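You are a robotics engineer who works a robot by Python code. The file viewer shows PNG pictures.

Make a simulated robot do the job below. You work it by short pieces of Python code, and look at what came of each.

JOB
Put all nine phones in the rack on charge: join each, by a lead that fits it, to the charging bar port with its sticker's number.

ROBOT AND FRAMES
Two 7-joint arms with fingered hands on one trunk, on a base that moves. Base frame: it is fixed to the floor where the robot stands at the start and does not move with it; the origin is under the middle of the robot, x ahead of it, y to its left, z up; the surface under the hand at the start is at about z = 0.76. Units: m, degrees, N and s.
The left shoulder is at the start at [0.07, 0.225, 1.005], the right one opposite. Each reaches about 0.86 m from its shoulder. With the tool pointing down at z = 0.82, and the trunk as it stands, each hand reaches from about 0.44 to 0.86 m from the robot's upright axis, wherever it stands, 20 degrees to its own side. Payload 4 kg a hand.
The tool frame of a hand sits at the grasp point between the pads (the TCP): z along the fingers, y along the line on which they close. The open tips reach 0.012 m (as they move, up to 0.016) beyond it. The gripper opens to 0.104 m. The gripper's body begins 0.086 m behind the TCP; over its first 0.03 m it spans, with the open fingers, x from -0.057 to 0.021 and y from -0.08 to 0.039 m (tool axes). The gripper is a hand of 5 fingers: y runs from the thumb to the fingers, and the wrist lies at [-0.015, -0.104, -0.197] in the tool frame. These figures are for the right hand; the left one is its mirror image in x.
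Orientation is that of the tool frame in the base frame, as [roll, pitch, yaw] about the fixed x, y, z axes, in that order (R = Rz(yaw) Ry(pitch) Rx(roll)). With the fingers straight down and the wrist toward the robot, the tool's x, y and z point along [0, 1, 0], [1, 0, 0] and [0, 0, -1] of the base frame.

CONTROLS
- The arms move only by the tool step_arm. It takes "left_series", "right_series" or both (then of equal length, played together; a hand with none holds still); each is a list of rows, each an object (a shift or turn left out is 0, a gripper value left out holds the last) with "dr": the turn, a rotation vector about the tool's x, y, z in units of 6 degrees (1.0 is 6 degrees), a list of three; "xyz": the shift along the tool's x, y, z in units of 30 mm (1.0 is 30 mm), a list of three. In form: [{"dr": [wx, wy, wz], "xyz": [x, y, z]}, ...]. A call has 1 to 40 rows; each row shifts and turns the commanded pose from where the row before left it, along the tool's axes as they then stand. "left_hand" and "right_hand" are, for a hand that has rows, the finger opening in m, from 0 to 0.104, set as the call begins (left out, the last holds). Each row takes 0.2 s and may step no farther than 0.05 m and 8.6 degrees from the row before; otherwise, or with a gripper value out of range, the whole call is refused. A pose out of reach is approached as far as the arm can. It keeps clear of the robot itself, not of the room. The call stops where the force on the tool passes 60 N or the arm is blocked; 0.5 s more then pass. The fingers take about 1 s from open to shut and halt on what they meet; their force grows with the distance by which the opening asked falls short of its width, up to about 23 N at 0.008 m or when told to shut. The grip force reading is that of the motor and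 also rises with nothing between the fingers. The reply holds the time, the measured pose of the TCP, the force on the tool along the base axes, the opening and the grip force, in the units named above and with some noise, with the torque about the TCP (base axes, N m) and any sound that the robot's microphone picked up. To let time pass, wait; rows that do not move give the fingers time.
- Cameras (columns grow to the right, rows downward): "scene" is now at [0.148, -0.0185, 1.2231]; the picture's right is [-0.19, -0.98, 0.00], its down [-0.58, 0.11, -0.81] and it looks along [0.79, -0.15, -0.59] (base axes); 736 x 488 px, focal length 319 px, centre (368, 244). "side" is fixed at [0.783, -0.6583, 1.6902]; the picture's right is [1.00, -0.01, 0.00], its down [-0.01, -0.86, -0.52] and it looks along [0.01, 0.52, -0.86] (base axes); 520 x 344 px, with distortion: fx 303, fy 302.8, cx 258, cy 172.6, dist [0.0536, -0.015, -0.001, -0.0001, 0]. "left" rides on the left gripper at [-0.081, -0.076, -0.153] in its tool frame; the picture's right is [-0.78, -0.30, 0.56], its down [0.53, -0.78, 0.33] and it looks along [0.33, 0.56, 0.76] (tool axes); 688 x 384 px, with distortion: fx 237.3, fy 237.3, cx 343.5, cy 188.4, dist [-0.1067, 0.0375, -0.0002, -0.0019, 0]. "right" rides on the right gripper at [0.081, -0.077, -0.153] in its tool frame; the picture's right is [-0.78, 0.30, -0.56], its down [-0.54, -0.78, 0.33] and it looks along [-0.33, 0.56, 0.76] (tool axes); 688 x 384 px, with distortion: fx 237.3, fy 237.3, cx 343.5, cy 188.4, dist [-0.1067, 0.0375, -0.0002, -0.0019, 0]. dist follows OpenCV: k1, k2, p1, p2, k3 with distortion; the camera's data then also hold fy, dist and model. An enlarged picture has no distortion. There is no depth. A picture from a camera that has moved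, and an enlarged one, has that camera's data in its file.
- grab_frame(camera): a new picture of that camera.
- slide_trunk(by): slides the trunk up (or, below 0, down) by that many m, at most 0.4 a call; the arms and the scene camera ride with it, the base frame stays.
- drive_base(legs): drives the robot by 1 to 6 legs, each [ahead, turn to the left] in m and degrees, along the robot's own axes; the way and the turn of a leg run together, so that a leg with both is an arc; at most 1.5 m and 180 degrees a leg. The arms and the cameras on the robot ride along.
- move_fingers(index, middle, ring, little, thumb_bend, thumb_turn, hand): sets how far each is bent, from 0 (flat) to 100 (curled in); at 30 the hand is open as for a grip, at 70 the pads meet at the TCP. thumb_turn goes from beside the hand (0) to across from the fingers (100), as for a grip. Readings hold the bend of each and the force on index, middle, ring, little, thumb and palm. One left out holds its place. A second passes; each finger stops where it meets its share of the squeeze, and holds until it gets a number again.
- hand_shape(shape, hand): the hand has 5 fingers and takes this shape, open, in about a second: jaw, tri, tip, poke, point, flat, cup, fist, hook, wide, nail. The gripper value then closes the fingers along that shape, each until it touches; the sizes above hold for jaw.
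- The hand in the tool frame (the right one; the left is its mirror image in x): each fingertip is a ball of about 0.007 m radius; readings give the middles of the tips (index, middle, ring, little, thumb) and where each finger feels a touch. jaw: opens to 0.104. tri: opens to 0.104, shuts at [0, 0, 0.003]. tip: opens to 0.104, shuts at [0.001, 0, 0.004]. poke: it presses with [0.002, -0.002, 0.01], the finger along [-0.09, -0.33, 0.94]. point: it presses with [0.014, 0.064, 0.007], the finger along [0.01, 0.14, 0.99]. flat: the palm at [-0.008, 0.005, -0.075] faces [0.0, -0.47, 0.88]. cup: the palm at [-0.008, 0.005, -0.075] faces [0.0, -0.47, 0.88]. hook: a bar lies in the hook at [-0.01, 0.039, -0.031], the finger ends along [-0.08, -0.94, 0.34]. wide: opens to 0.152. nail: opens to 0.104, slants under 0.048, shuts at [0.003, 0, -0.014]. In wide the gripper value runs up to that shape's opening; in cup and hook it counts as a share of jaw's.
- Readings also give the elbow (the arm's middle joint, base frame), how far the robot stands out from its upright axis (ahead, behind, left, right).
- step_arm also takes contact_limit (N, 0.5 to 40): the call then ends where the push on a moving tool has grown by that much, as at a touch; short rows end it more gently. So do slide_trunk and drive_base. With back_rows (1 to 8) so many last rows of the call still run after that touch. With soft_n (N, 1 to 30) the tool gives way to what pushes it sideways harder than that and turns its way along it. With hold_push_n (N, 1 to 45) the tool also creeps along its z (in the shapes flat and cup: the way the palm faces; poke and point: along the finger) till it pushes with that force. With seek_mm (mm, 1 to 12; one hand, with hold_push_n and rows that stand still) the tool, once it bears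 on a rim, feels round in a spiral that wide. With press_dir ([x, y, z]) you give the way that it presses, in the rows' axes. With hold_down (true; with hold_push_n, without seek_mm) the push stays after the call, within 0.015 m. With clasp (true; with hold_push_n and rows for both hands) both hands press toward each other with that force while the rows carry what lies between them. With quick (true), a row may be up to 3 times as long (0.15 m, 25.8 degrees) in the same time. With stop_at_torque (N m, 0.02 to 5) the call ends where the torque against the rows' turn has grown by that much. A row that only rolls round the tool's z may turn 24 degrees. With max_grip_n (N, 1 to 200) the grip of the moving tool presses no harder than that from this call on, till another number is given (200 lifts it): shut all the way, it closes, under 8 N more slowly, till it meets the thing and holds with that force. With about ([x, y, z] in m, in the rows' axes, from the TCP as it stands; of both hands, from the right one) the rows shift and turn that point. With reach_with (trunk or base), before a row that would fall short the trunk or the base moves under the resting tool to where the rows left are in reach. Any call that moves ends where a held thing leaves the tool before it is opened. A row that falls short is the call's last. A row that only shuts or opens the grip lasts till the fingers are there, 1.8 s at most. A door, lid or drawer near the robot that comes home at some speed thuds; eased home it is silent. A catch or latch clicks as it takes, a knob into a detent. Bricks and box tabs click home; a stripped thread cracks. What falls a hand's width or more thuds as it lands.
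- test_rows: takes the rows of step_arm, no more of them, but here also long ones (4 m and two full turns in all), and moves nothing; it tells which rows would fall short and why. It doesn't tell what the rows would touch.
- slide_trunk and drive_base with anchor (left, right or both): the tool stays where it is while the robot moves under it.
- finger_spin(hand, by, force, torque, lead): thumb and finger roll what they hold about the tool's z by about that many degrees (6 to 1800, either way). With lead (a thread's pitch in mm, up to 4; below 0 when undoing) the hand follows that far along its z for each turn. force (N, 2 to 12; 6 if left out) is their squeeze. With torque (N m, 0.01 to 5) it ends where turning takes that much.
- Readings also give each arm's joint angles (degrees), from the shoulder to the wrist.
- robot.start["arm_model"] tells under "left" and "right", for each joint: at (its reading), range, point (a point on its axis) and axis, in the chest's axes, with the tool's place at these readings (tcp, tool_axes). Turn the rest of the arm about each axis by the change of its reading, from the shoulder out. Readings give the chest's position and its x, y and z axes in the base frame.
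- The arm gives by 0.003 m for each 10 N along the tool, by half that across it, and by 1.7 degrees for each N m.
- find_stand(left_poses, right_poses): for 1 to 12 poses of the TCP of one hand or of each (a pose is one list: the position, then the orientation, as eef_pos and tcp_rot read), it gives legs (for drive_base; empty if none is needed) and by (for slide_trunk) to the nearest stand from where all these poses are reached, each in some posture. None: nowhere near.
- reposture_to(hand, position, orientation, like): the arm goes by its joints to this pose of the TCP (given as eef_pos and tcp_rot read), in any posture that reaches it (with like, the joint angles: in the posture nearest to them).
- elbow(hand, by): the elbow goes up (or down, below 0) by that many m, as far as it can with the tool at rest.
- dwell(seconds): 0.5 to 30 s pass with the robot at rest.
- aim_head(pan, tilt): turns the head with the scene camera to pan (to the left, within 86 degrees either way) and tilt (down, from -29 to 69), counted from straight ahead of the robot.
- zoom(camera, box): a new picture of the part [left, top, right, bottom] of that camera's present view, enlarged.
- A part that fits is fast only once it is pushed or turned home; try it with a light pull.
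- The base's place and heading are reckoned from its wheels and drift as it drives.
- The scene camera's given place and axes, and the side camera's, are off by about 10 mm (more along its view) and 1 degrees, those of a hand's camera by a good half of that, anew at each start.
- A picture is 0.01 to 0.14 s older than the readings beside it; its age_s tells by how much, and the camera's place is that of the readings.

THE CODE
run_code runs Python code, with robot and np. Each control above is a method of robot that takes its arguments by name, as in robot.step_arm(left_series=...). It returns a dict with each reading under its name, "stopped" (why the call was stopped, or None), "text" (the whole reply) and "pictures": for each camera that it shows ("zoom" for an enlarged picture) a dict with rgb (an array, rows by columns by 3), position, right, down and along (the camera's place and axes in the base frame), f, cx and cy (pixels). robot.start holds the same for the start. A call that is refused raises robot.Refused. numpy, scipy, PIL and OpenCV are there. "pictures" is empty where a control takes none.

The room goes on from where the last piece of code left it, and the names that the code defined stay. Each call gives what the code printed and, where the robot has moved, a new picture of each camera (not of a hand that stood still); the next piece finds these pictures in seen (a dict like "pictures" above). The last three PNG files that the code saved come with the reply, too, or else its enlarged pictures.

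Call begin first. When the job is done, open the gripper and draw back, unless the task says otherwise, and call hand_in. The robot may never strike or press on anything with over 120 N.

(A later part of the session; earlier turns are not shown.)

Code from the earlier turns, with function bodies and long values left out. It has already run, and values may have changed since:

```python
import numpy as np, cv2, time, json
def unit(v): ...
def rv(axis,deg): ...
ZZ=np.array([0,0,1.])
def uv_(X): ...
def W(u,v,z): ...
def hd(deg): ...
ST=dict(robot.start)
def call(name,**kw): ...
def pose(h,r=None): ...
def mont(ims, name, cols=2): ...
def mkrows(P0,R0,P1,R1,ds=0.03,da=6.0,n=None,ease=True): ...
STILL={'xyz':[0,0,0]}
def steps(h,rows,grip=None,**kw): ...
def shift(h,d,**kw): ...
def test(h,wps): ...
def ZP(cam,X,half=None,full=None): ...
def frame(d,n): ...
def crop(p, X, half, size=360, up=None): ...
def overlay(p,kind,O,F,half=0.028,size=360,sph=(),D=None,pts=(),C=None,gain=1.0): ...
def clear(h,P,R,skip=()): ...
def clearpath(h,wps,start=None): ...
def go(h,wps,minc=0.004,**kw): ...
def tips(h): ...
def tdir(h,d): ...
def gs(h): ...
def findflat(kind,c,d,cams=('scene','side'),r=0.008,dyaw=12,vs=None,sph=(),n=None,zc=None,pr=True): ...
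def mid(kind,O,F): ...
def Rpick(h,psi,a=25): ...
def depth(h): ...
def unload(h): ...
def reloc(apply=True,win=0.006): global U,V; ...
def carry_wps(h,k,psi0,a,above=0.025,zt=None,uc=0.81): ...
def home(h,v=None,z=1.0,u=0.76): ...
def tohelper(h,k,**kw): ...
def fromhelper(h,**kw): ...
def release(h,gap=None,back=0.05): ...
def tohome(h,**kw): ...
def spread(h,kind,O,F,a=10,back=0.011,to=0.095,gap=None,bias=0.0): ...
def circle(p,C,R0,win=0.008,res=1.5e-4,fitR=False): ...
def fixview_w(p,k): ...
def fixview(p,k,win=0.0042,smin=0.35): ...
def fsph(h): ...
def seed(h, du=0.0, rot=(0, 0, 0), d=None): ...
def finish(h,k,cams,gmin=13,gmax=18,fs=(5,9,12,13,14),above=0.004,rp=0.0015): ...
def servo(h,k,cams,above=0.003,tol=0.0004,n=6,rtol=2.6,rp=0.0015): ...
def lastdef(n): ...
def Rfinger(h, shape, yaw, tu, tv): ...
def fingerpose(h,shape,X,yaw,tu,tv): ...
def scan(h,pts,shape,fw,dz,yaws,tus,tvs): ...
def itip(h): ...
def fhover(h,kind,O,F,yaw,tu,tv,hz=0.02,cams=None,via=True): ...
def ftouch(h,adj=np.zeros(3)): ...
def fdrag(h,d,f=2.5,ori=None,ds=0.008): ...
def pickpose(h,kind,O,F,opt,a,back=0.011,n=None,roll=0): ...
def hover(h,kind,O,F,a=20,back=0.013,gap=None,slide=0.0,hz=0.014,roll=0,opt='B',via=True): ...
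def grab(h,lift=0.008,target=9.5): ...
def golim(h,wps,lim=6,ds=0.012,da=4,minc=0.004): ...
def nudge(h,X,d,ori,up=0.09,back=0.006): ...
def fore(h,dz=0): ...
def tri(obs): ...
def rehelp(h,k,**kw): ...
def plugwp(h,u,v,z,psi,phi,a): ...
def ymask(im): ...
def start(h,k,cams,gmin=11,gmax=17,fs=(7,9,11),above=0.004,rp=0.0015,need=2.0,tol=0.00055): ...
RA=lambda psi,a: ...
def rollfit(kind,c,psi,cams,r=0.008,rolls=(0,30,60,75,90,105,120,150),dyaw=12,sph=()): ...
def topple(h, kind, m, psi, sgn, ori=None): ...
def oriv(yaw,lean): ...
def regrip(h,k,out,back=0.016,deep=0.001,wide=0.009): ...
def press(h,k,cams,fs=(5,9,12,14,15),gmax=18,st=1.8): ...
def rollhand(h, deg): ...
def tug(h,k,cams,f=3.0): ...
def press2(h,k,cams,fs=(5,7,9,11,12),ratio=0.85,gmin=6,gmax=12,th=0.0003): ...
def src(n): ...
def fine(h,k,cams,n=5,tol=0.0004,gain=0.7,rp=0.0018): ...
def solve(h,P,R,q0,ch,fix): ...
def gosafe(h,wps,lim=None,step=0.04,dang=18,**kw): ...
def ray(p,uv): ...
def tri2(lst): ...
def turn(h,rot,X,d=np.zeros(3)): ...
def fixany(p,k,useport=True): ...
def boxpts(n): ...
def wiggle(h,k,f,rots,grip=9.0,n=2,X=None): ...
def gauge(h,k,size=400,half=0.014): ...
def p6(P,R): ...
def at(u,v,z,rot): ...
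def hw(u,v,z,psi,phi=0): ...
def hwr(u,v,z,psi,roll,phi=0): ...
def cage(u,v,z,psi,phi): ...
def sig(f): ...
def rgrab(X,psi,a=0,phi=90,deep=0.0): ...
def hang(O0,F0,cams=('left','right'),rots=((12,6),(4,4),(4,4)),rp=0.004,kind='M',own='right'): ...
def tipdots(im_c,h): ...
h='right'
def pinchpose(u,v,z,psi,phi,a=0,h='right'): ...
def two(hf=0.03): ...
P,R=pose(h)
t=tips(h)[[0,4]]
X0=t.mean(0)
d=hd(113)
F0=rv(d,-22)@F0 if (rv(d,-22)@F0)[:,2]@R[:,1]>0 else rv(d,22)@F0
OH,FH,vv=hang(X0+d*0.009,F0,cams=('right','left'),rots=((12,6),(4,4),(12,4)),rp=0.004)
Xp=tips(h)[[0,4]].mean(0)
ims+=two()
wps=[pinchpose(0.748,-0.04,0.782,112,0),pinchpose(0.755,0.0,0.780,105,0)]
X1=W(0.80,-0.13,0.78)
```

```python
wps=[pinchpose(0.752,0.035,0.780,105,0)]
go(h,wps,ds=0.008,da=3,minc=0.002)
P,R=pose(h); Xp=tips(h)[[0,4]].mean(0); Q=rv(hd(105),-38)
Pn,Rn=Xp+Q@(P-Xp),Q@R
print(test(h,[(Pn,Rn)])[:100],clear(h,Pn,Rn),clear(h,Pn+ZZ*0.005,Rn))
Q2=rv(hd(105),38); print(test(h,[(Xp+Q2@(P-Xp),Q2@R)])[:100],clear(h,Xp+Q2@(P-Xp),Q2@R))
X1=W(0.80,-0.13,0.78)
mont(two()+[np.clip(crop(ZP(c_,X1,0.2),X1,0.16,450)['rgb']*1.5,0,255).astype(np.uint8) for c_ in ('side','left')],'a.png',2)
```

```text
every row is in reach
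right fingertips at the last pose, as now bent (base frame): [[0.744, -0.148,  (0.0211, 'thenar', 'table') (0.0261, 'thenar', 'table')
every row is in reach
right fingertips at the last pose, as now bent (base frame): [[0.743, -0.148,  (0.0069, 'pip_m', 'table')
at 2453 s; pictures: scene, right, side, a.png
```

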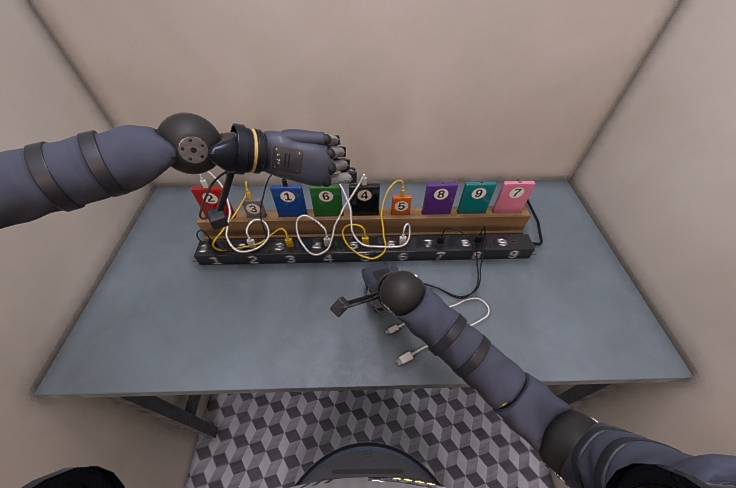

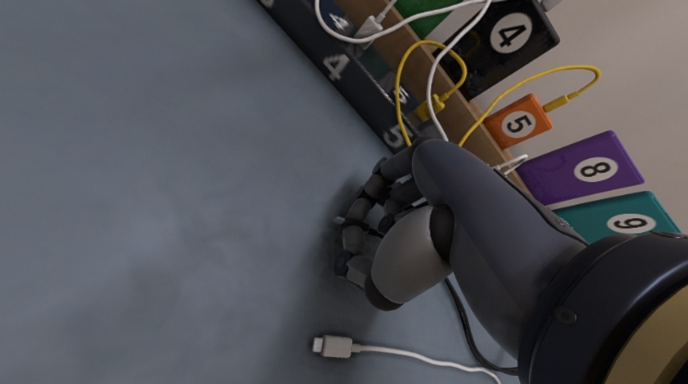

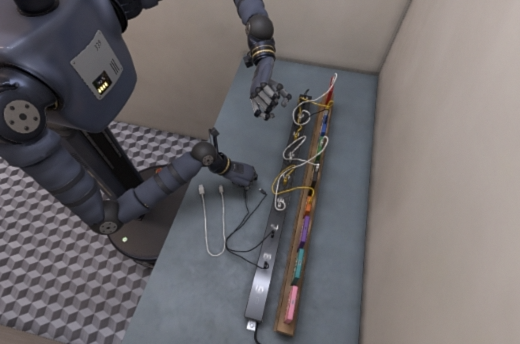

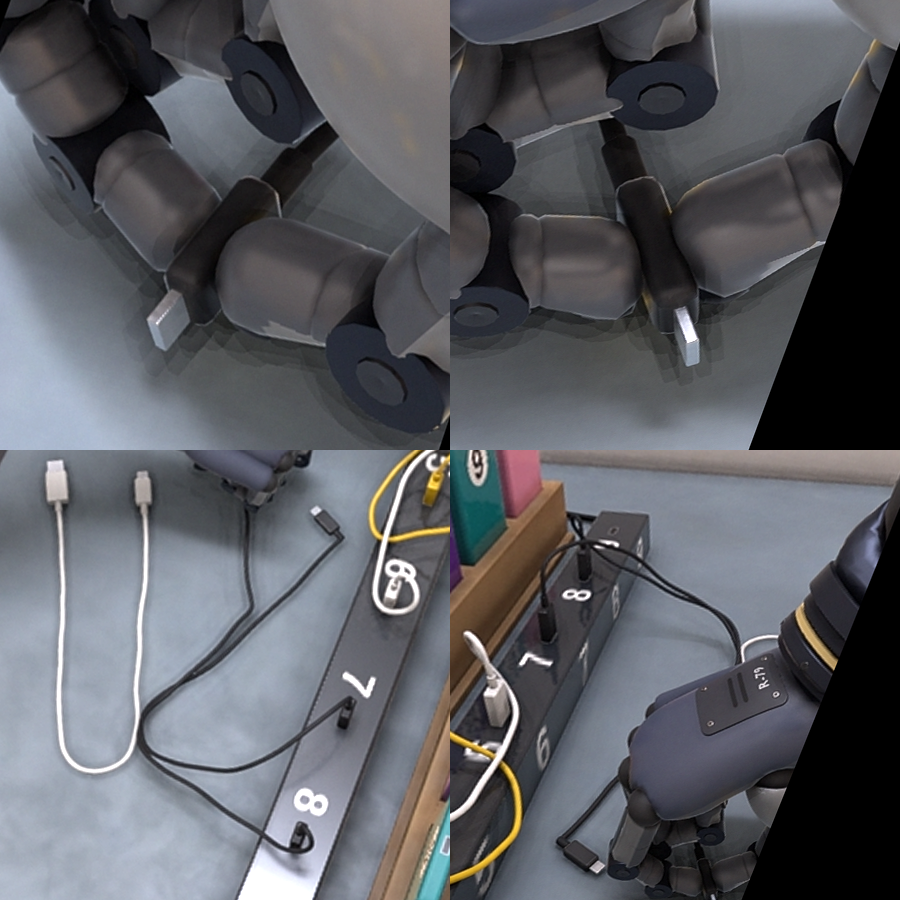

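```python
go(h,[(Pn+ZZ*0.008,Rn)],ds=0.006,da=3,minc=0.002)
P,R=pose(h); r=call('step_arm',contact_limit=2.0,right_series=mkrows(P,R,P-ZZ*0.025,R,0.002,ease=False)); print(r['stopped'],tips(h)[[0,4],2],r['right_finger forces'])
ims=two()
shift(h,ZZ*0.002)
steps(h,[STILL]*5,grip=0.016); gs(h)
ims+=two()
mont(ims,'a.png',2)
```

```text
stopped in row 6 (right hand): the force on the tool changed by as much as was asked; the commanded pose now lies on the row's line, as far along as the tool got [0.7874 0.7779] [4.7, 0.0, 0.0, 0.0, 4.9, 0.0]
gap 0.0212 motor 0.1 ff [0.1, 0.0, 0.1, 0.0, 9.2] tips [0.0027, 0.0146, -0.0146] [0.0023, -0.0175, -0.016] touch (None, [0.0007, -0.0443, -0.0131]) F [3.3, -0.3, 9.3] z 0.7783
at 2460 s; pictures: scene, right, side, a.png
```

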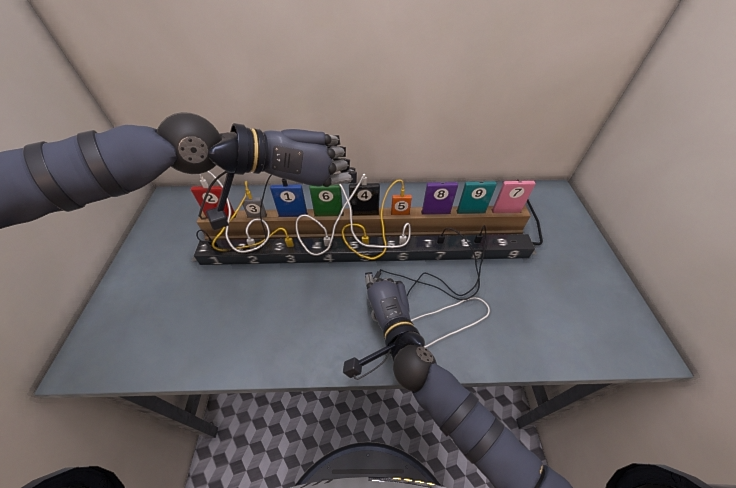

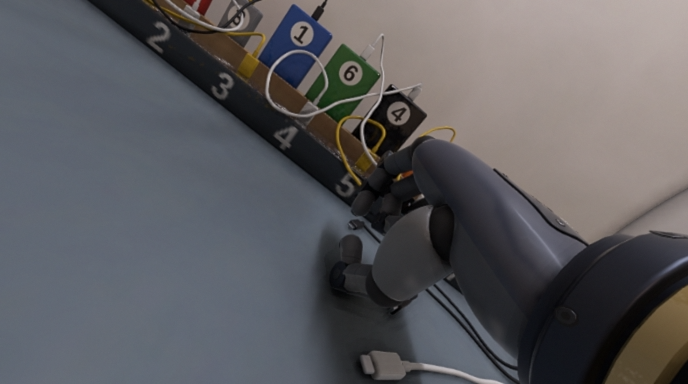

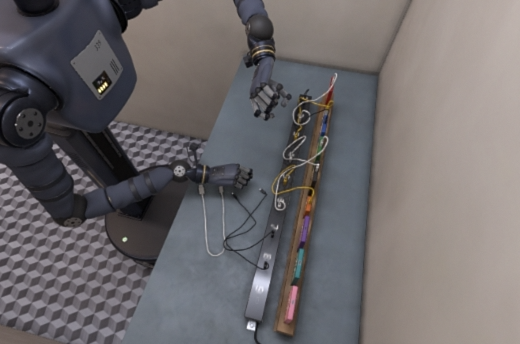

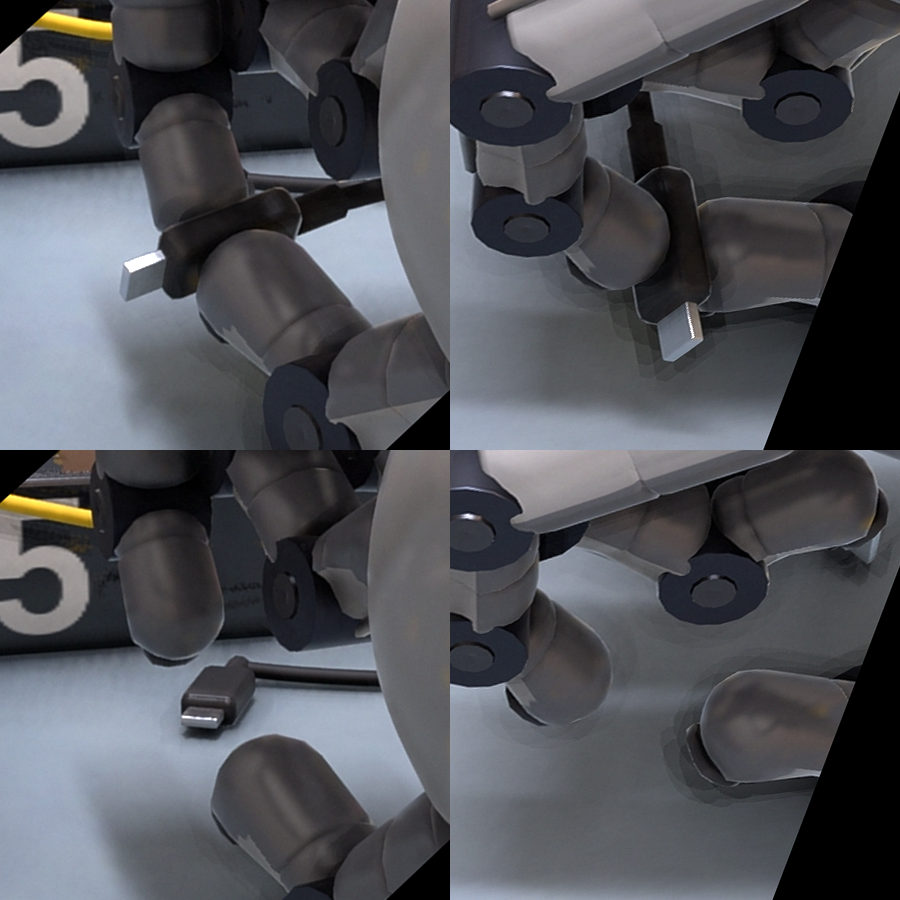

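```python
shift(h,ZZ*0.03,ds=0.006)
go(h,[pinchpose(0.745,-0.08,0.87,108,0)],ds=0.015,minc=0.004)
X1=W(0.77,-0.02,0.763)
mont([np.clip(crop(ZP(c_,X1,0.1),X1,0.075,600)['rgb']*1.5,0,255).astype(np.uint8) for c_ in ('right','left')],'a.png',2)
```

```text
at 2464 s; pictures: scene, right, side, a.png
```

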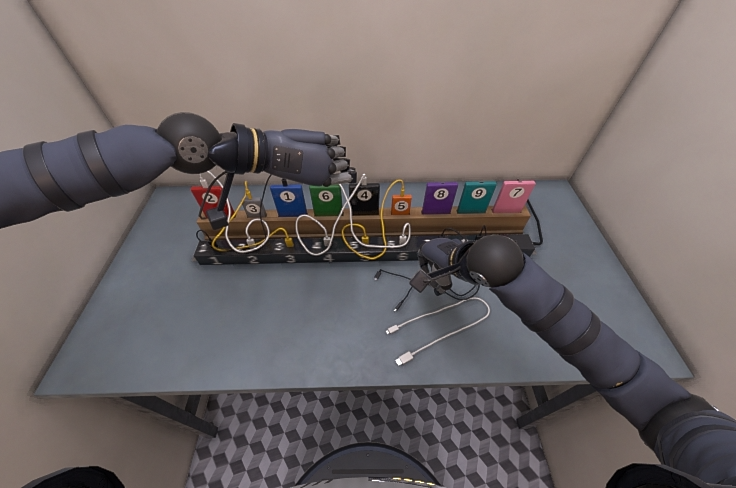

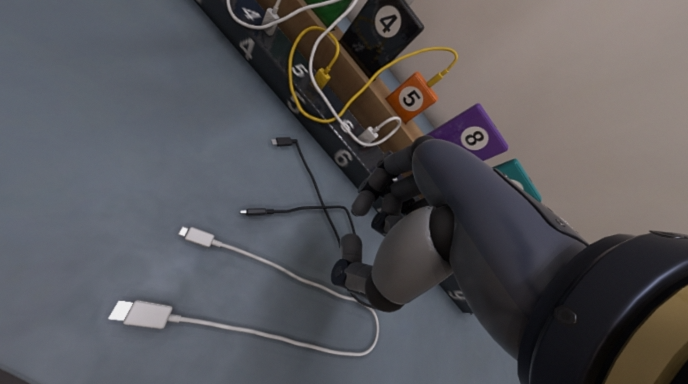

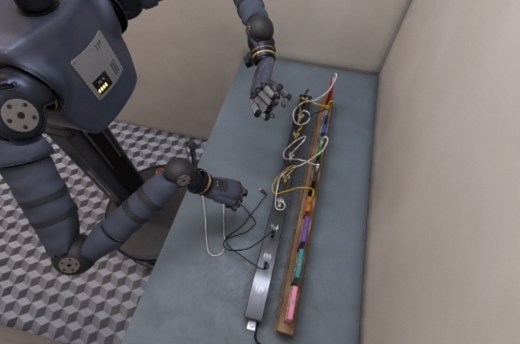

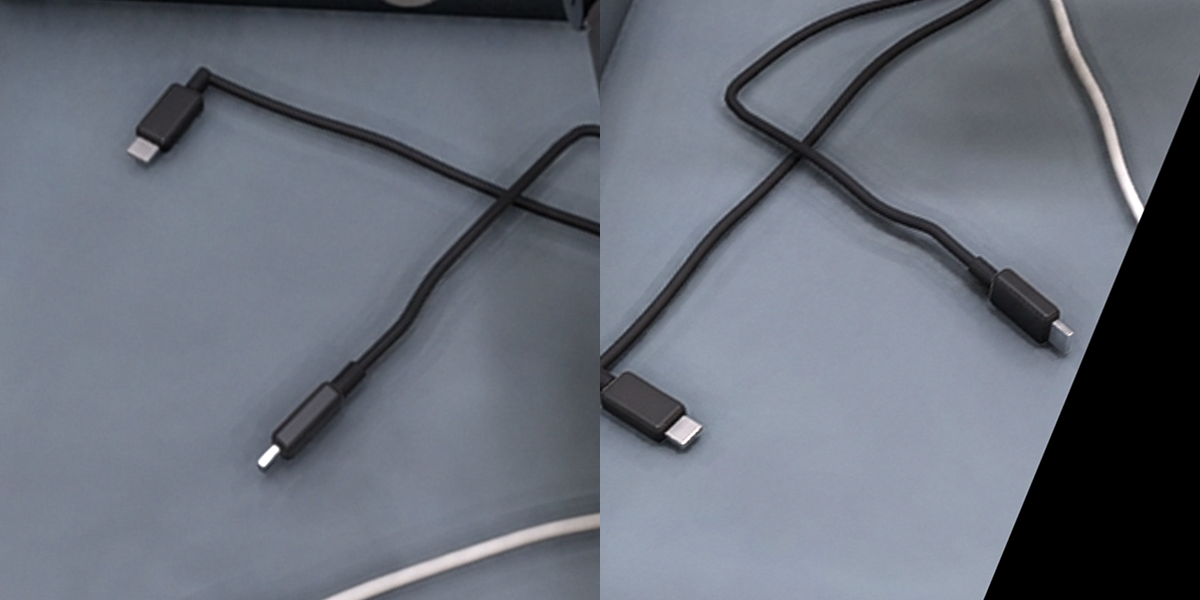

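```python
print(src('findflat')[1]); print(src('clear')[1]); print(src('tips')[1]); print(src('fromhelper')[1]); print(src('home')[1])
p=ZP('right',X1,0.1); c_=crop(p,X1,0.075,600)
def ray(c,xy,z):
    d=c['along']+c['right']*(xy[0]-c['cx'])/c['f']+c['down']*(xy[1]-c['cy'])/c['f']; return c['position']+d*(z-c['position'][2])/d[2]
a=ray(c_,(282,449),0.7645); b=ray(c_,(335,392),0.7645); print(uv_(a),uv_(b),np.degrees(np.arctan2(*uv_(a-b)[[1,0]])))
O8,F8,vs=findflat('Me',(a+b)/2,unit(a-b),cams=['right','left'],r=0.005,dyaw=10)
a=ray(c_,(153,137),0.7625); b=ray(c_,(188,92),0.7625)
O7,F7,vs7=findflat('M',(a+b)/2,unit(a-b),cams=['right','left'],r=0.005,dyaw=10)
mont([overlay(p,'Me',O8,F8,0.025,400,gain=1.5) for p in vs]+[overlay(p,'M',O7,F7,0.025,400,gain=1.5) for p in vs7],'a.png',4)
```

```text
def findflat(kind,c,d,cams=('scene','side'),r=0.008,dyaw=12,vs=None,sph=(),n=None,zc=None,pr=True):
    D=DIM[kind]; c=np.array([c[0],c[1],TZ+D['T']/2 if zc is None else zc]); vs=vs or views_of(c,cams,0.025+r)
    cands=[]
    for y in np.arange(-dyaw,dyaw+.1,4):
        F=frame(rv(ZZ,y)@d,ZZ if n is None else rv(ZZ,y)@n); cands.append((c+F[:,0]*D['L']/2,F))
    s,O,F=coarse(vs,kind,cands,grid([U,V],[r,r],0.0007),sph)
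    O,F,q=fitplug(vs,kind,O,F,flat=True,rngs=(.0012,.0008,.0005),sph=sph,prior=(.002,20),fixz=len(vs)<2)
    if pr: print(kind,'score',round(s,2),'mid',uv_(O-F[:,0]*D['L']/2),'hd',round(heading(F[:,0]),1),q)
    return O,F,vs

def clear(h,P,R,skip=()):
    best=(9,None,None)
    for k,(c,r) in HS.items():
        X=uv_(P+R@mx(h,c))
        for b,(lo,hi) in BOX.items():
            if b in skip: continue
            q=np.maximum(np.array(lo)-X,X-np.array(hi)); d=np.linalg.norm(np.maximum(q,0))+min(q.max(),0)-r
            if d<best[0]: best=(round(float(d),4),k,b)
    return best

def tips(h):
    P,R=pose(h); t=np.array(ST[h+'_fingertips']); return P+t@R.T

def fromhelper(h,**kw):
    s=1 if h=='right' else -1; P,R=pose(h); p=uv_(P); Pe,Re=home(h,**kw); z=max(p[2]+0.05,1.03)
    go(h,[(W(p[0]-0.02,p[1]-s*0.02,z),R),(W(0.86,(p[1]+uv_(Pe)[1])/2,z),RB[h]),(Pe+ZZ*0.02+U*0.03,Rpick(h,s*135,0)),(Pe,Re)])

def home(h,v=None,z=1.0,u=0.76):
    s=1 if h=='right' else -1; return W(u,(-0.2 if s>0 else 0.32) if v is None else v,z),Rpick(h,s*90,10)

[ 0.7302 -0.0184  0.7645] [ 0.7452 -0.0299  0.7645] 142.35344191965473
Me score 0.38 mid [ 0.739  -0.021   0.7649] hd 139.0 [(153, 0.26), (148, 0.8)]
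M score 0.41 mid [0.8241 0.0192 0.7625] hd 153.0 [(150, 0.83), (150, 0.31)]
at 2464 s; pictures: a.png
```

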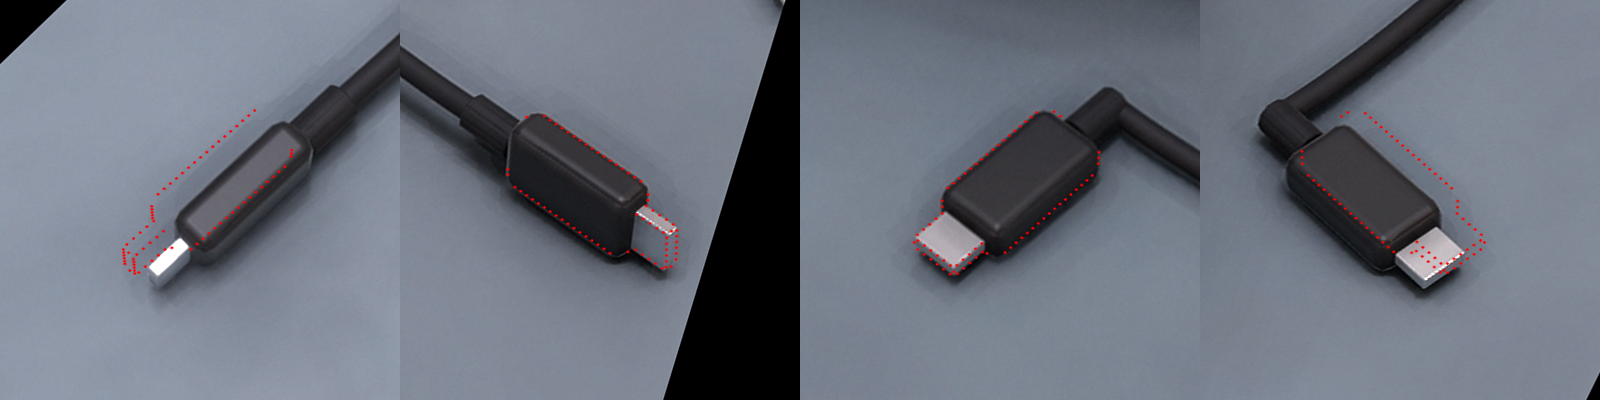

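```python
go('right',[pinchpose(0.765,-0.062,0.825,140,0)],ds=0.015,minc=0.004)
def pointR(psi_y,t):
    z=-ZZ*np.cos(np.radians(t))+hd(psi_y)*np.sin(np.radians(t)); y=hd(psi_y)*np.cos(np.radians(t))+ZZ*np.sin(np.radians(t)); return np.stack([np.cross(y,z),y,z],1)
gosafe('left',[(W(0.80,0.20,1.05),Rpick('left',-135,0))])
call('hand_shape',shape='point',hand='left'); print(ST['left_fingertips'])
TL=np.array(ST['left_fingertips'])[0]
RL=pointR(-45,22)
def lp(X): return np.array(X)-RL@TL,RL
wps=[lp(W(0.74,0.10,0.92)),lp(W(0.728,-0.012,0.80))]
print(test('left',wps)[:300],clearpath('left',wps))
```

```text
wp [0.8003 0.1988 1.0516] elbow [0.5559 0.5342 1.2473] [101.  56. -97. 113.  88. -54.  16.] (0.0797, 'forearm0.0', 'wallL')
[[-0.0137, 0.0646, -0.0002], [0.0101, -0.0085, -0.0518], [0.0248, -0.0111, -0.0566], [0.0387, -0.0094, -0.061], [-0.0183, 0.0339, -0.0267]]
every row is in reach
left fingertips at the last pose, as now bent (base frame): [[0.702, -0.19, 0.801], [0.678, -0.103, 0.821], [0.689, -0.091, 0.824], [0.699, -0.084, 0.829], [0.678, -0.16, 0.813]] (0.039, 'dip_m', 'table')
at 2475 s; pictures: scene, right, left, side
```

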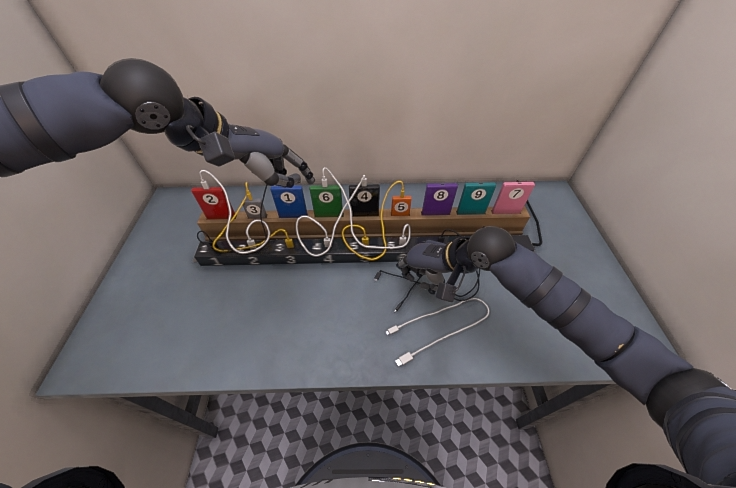

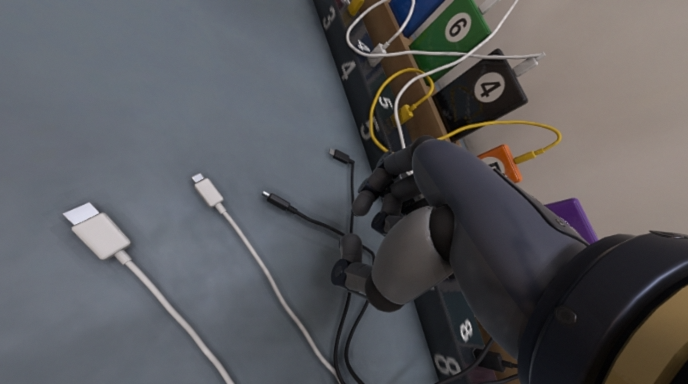

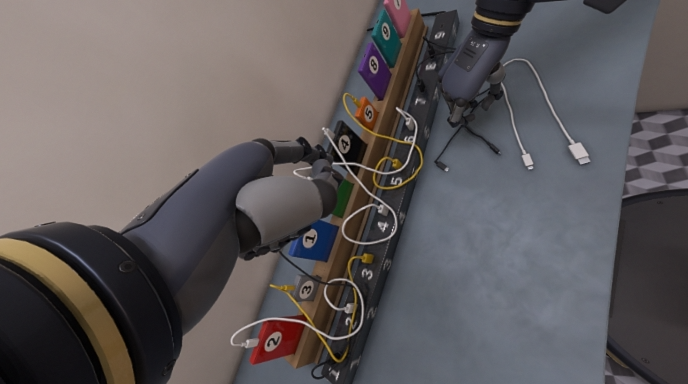

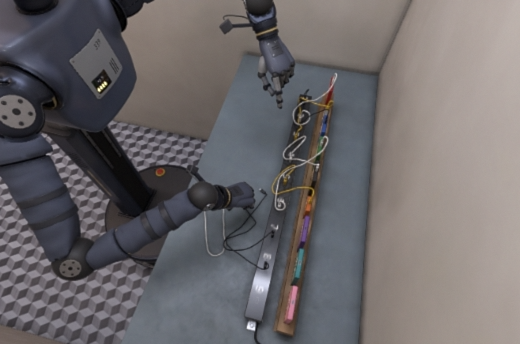

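```python
RL=pointR(-45,16)
wps=[lp(W(0.74,0.10,0.92)),lp(W(0.728,-0.008,0.795))]
gosafe('left',wps)
O8l,F8l,vl=findflat('Me',mid('Me',O8,F8),F8[:,0],cams=['left'],r=0.005,dyaw=8)
O8r,F8r,vr=findflat('Me',mid('Me',O8,F8),F8[:,0],cams=['right'],r=0.005,dyaw=8)
tl=tips('left')[0]; print(uv_(tl))
mont([overlay(vl[0],'Me',O8l,F8l,0.05,500,gain=1.5,pts=[tl]),overlay(ZP('right',O8r,0.06),'Me',O8r,F8r,0.05,500,gain=1.5,pts=[tl])],'a.png',2)
```

```text
wp [0.7045 0.1523 0.9035] elbow [0.512  0.5583 1.1429] [ 66.  62. -97. 133.  20. -37.  55.] (0.0563, 'forearm0.0', 'wallL')
wp [0.692  0.0451 0.7771] elbow [0.5542 0.4631 1.0201] [ 48.  38. -96. 115.  -3. -43.  66.] (0.0437, 'dip_m', 'table')
Me score 0.51 mid [ 0.7379 -0.0246  0.7644] hd 141.2 [(158, 0.84)]
Me score 0.57 mid [ 0.7352 -0.025   0.7644] hd 139.7 [(146, 0.85)]
[ 0.7251 -0.008   0.7946]
at 2483 s; pictures: scene, left, side, a.png
```

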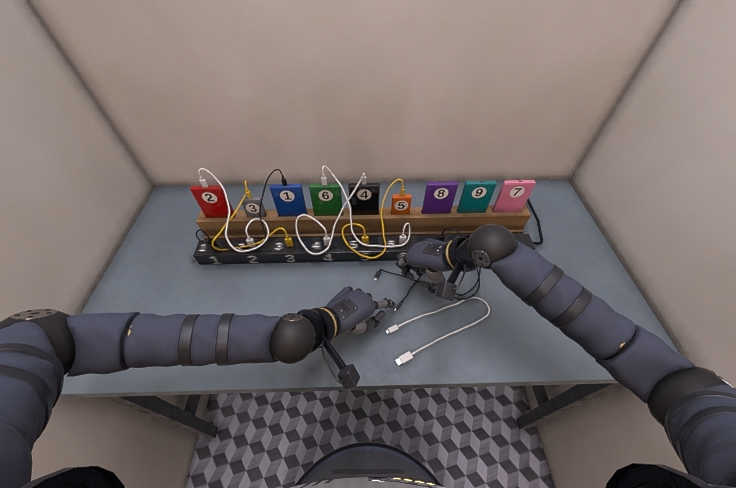

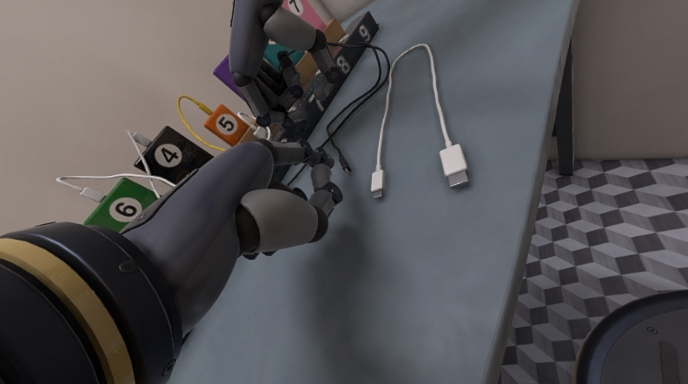

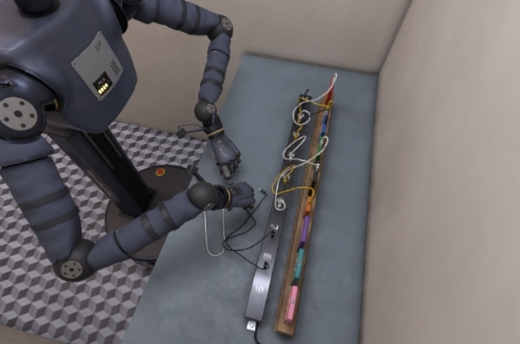

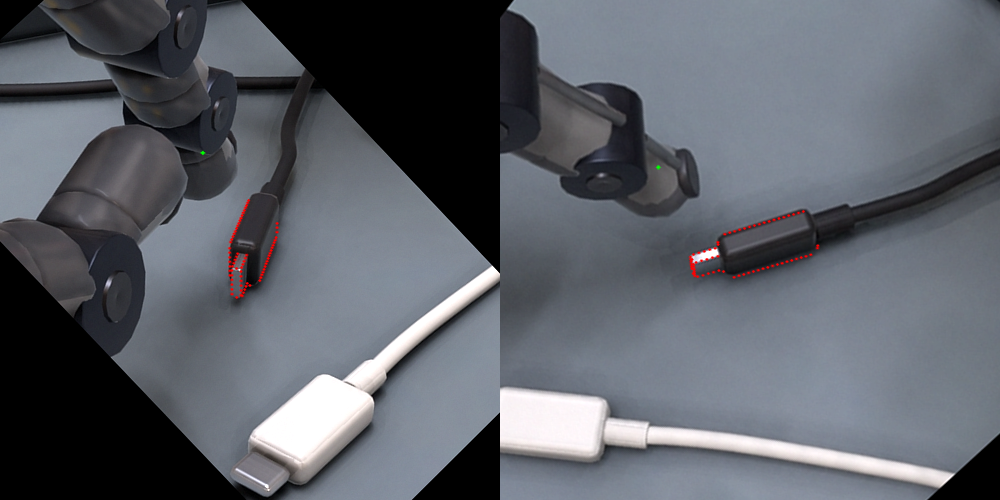

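```python
SD=hd(231); A0=O8l-F8l[:,0]*0.002; A0[2]=0
def lt(s,z,ax=0.0): return A0+SD*s+ZZ*z+F8l[:,0]*ax
def lmove(X,ds=0.003,**kw):
    P,R=pose('left'); d=X-tips('left')[0]; return call('step_arm',left_series=mkrows(P,R,P+d,R,ds,ease=False),**kw)
lmove(lt(-0.016,0.79),0.006); lmove(lt(-0.016,0.775),0.006)
r=lmove(lt(-0.016,0.762),0.0015,contact_limit=1.5); steps('left',[STILL]*2); zc=tips('left')[0][2]; print(r['stopped'],zc,ST['left_finger forces'],ST['left_ft_force'])
def tw(hf=0.03,size=450):
    X0=mid('Me',O8r,F8r); return [np.clip(crop(ZP(c_,X0,hf*1.2),X0,hf,size)['rgb']*1.6,0,255).astype(np.uint8) for c_ in ('right','left')]
ims=tw()
z0=zc-0.007+0.0004
lmove(lt(-0.016,z0+0.014)); lmove(lt(-0.009,z0+0.014),0.002); steps('left',[STILL]*2); ims+=tw()
print(np.round([(tips('left')[0]-A0)@SD*1000,(tips('left')[0][2]-z0)*1000],1),ST['left_finger forces'])
mont(ims,'a.png',2)
```

```text
stopped in row 9 (left hand): the force on the tool changed by as much as was asked; the commanded pose now lies on the row's line, as far along as the tool got 0.7669436766591371 [1.0, 0.0, 0.0, 0.0, 0.0, 0.1] [0.8, -1.1, 0.6]
[-9.4 13.6] [0.0, 0.0, 0.1, 0.1, 0.1, 0.1]
at 2491 s; pictures: scene, left, side, a.png
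```

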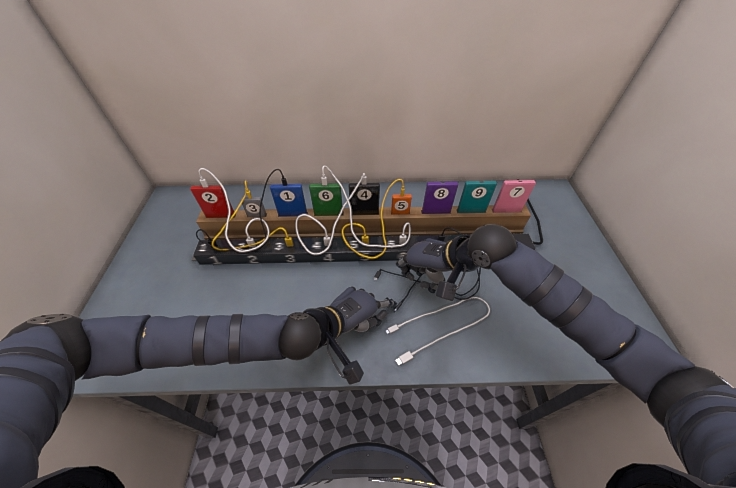

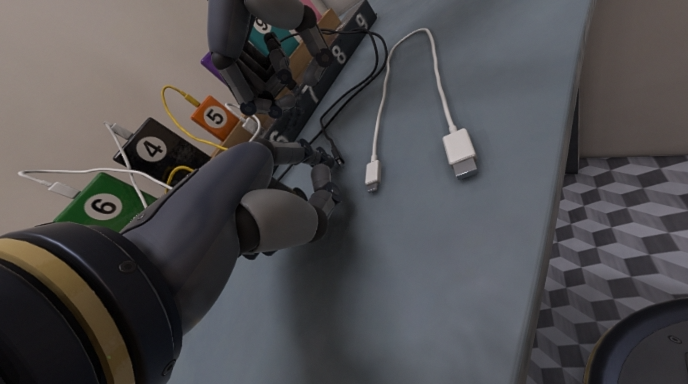

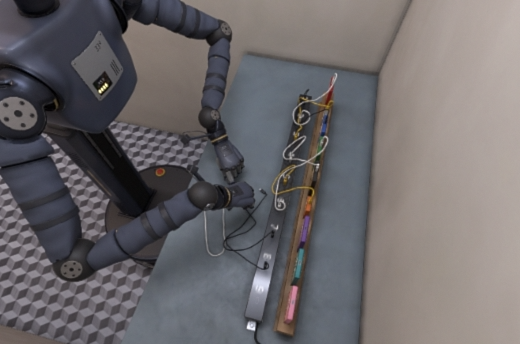

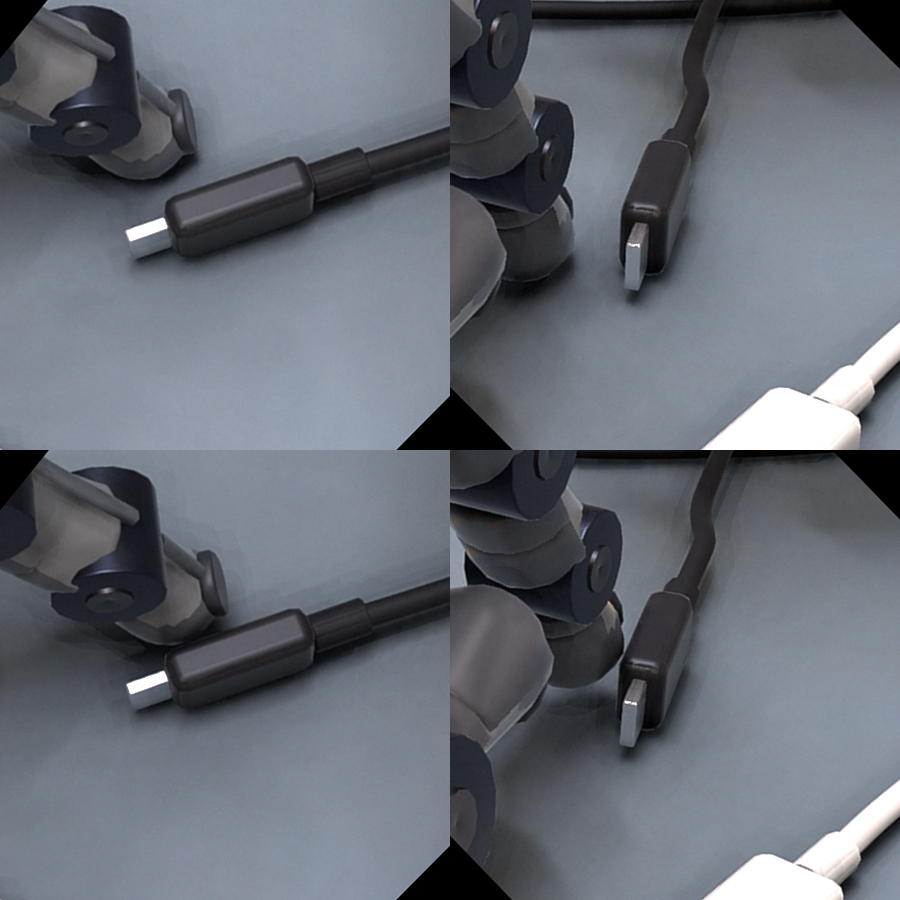

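```python
ims=[]
for s,z in ((-0.005,0.0145),(-0.001,0.0145),(0.003,0.0135),(0.0055,0.0120)):
    lmove(lt(s,z0+z),0.001); steps('left',[STILL]*2); ims+=tw(size=370)
    print(np.round([(tips('left')[0]-A0)@SD*1000,(tips('left')[0][2]-z0)*1000],1),ST['left_finger forces'][0])
    if ST['left_finger forces'][0]>5: break
mont(ims[0::2]+ims[1::2],'a.png',len(ims)//2)
```

```text
[-4.7 14.8] 0.0
[-0.7 14.3] 0.0
[ 3.3 11.6] 0.2
[ 4.6 13.3] 0.0
at 2498 s; pictures: scene, left, side, a.png
```

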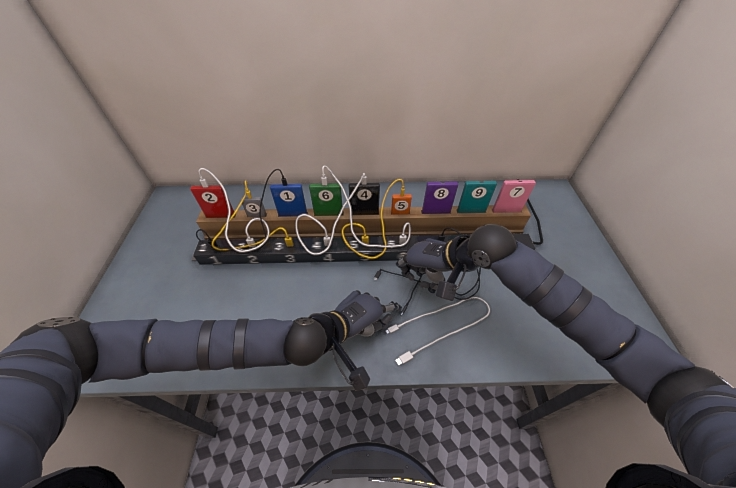

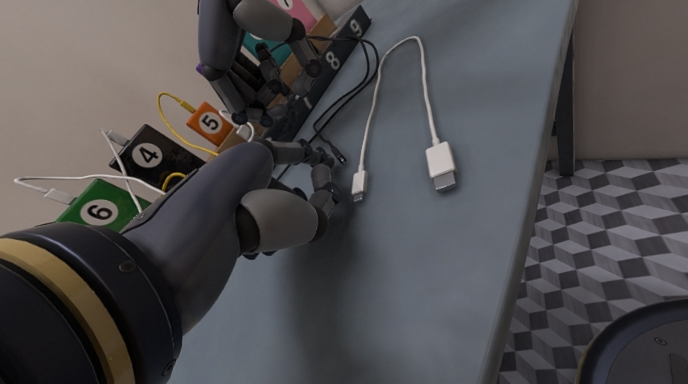

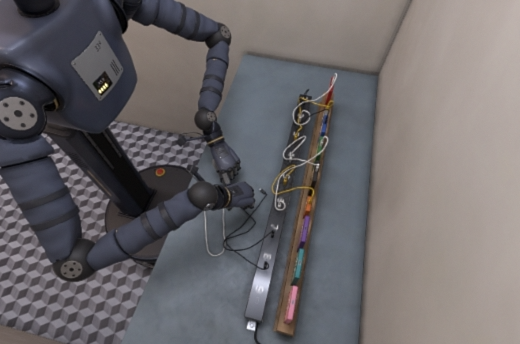

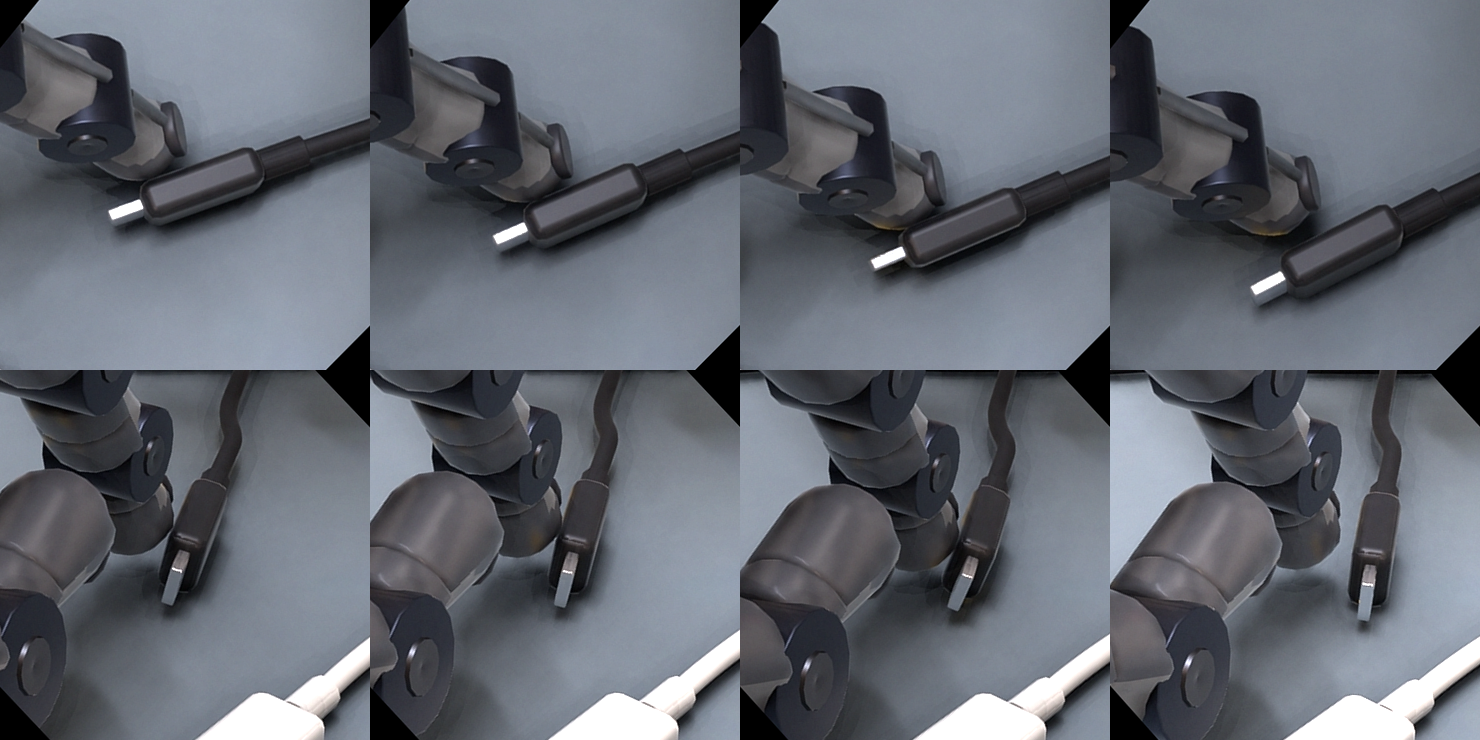

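```python
lmove(tips('left')[0]+ZZ*0.010-SD*0.004,0.004); steps('left',[STILL]*2)
O8l,F8l,vl=findflat('Me',mid('Me',O8l,F8l)+SD*0.013,hd(148),cams=['left'],r=0.005,dyaw=12)
O8r,F8r,vr=findflat('Me',mid('Me',O8l,F8l),F8l[:,0],cams=['right'],r=0.005,dyaw=8)
ims=[overlay(vl[0],'Me',O8l,F8l,0.03,370,gain=1.5),overlay(vr[0],'Me',O8r,F8r,0.03,370,gain=1.5)][::-1]
SD=np.cross(ZZ,F8l[:,0]); A0=O8l-F8l[:,0]*0.0025; A0[2]=0
lmove(lt(0.004,z0+0.022),0.003); steps('left',[STILL]*2)
print(np.round([(tips('left')[0]-A0)@SD*1000,(tips('left')[0][2]-z0)*1000],1))
r=lmove(tips('left')[0]-ZZ*0.008,0.001,contact_limit=1.2); steps('left',[STILL]*2)
print(r['stopped'],np.round([(tips('left')[0]-A0)@SD*1000,(tips('left')[0][2]-z0)*1000],1),ST['left_finger forces'][0])
ims+=tw(size=370)
mont(ims[0::2]+ims[1::2],'a.png',len(ims)//2)
```

```text
Me score 0.71 mid [ 0.7289 -0.0364  0.7644] hd 148.8 [(158, 0.85)]
Me score 0.56 mid [ 0.7284 -0.0379  0.7644] hd 148.1 [(150, 0.67)]
[ 5.2 22. ]
stopped in row 9 (left hand): the force on the tool changed by as much as was asked; the commanded pose now lies on the row's line, as far along as the tool got [ 2.7 15.1] 1.4
at 2504 s; pictures: scene, left, side, a.png
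```

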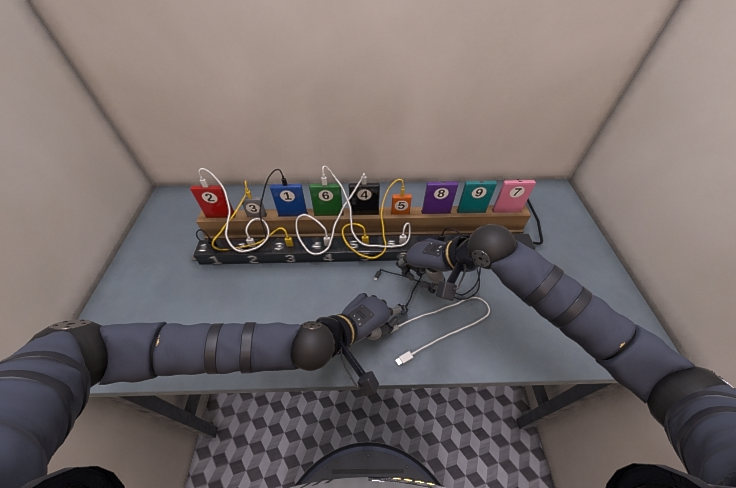

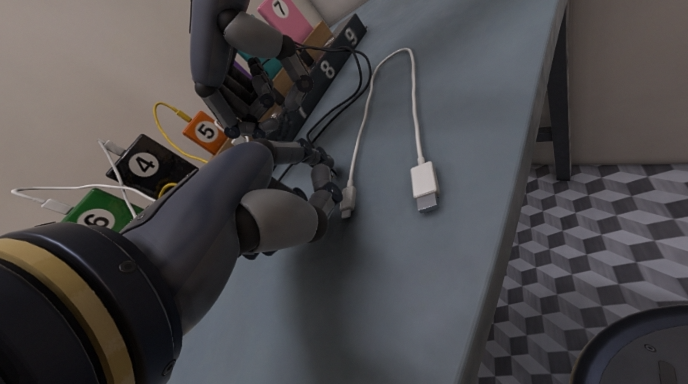

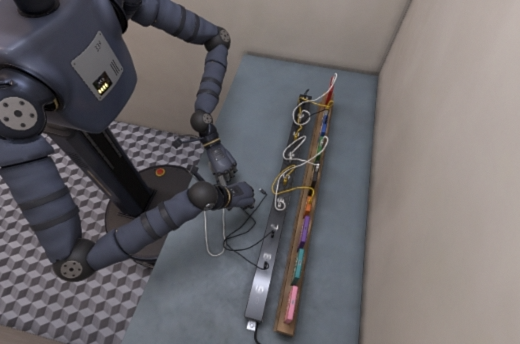

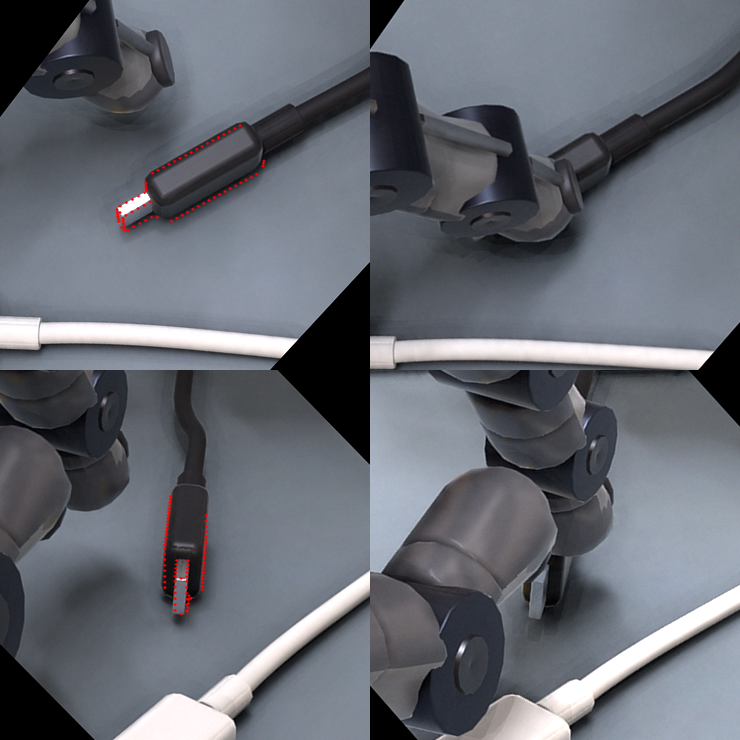

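```python
ims=[]
for dd in (0.005,0.004):
    P,R=pose('left'); rows=mkrows(P,R,P-SD*dd,R,0.0005,ease=False)+[STILL]*4
    r=steps('left',rows,hold_push_n=1.6,press_dir=tdir('left',-ZZ))
    print(np.round([(tips('left')[0]-A0)@SD*1000,(tips('left')[0][2]-z0)*1000,(tips('left')[0]-A0)@F8l[:,0]*1000],1),ST['left_finger forces'][0])
    ims+=tw(size=450)
mont(ims[0::2]+ims[1::2],'a.png',len(ims)//2)
```

```text
[ 1.  16.3  0.8] 2.0
[-3.1 14.   1.4] 1.1
at 2510 s; pictures: scene, left, side, a.png
```

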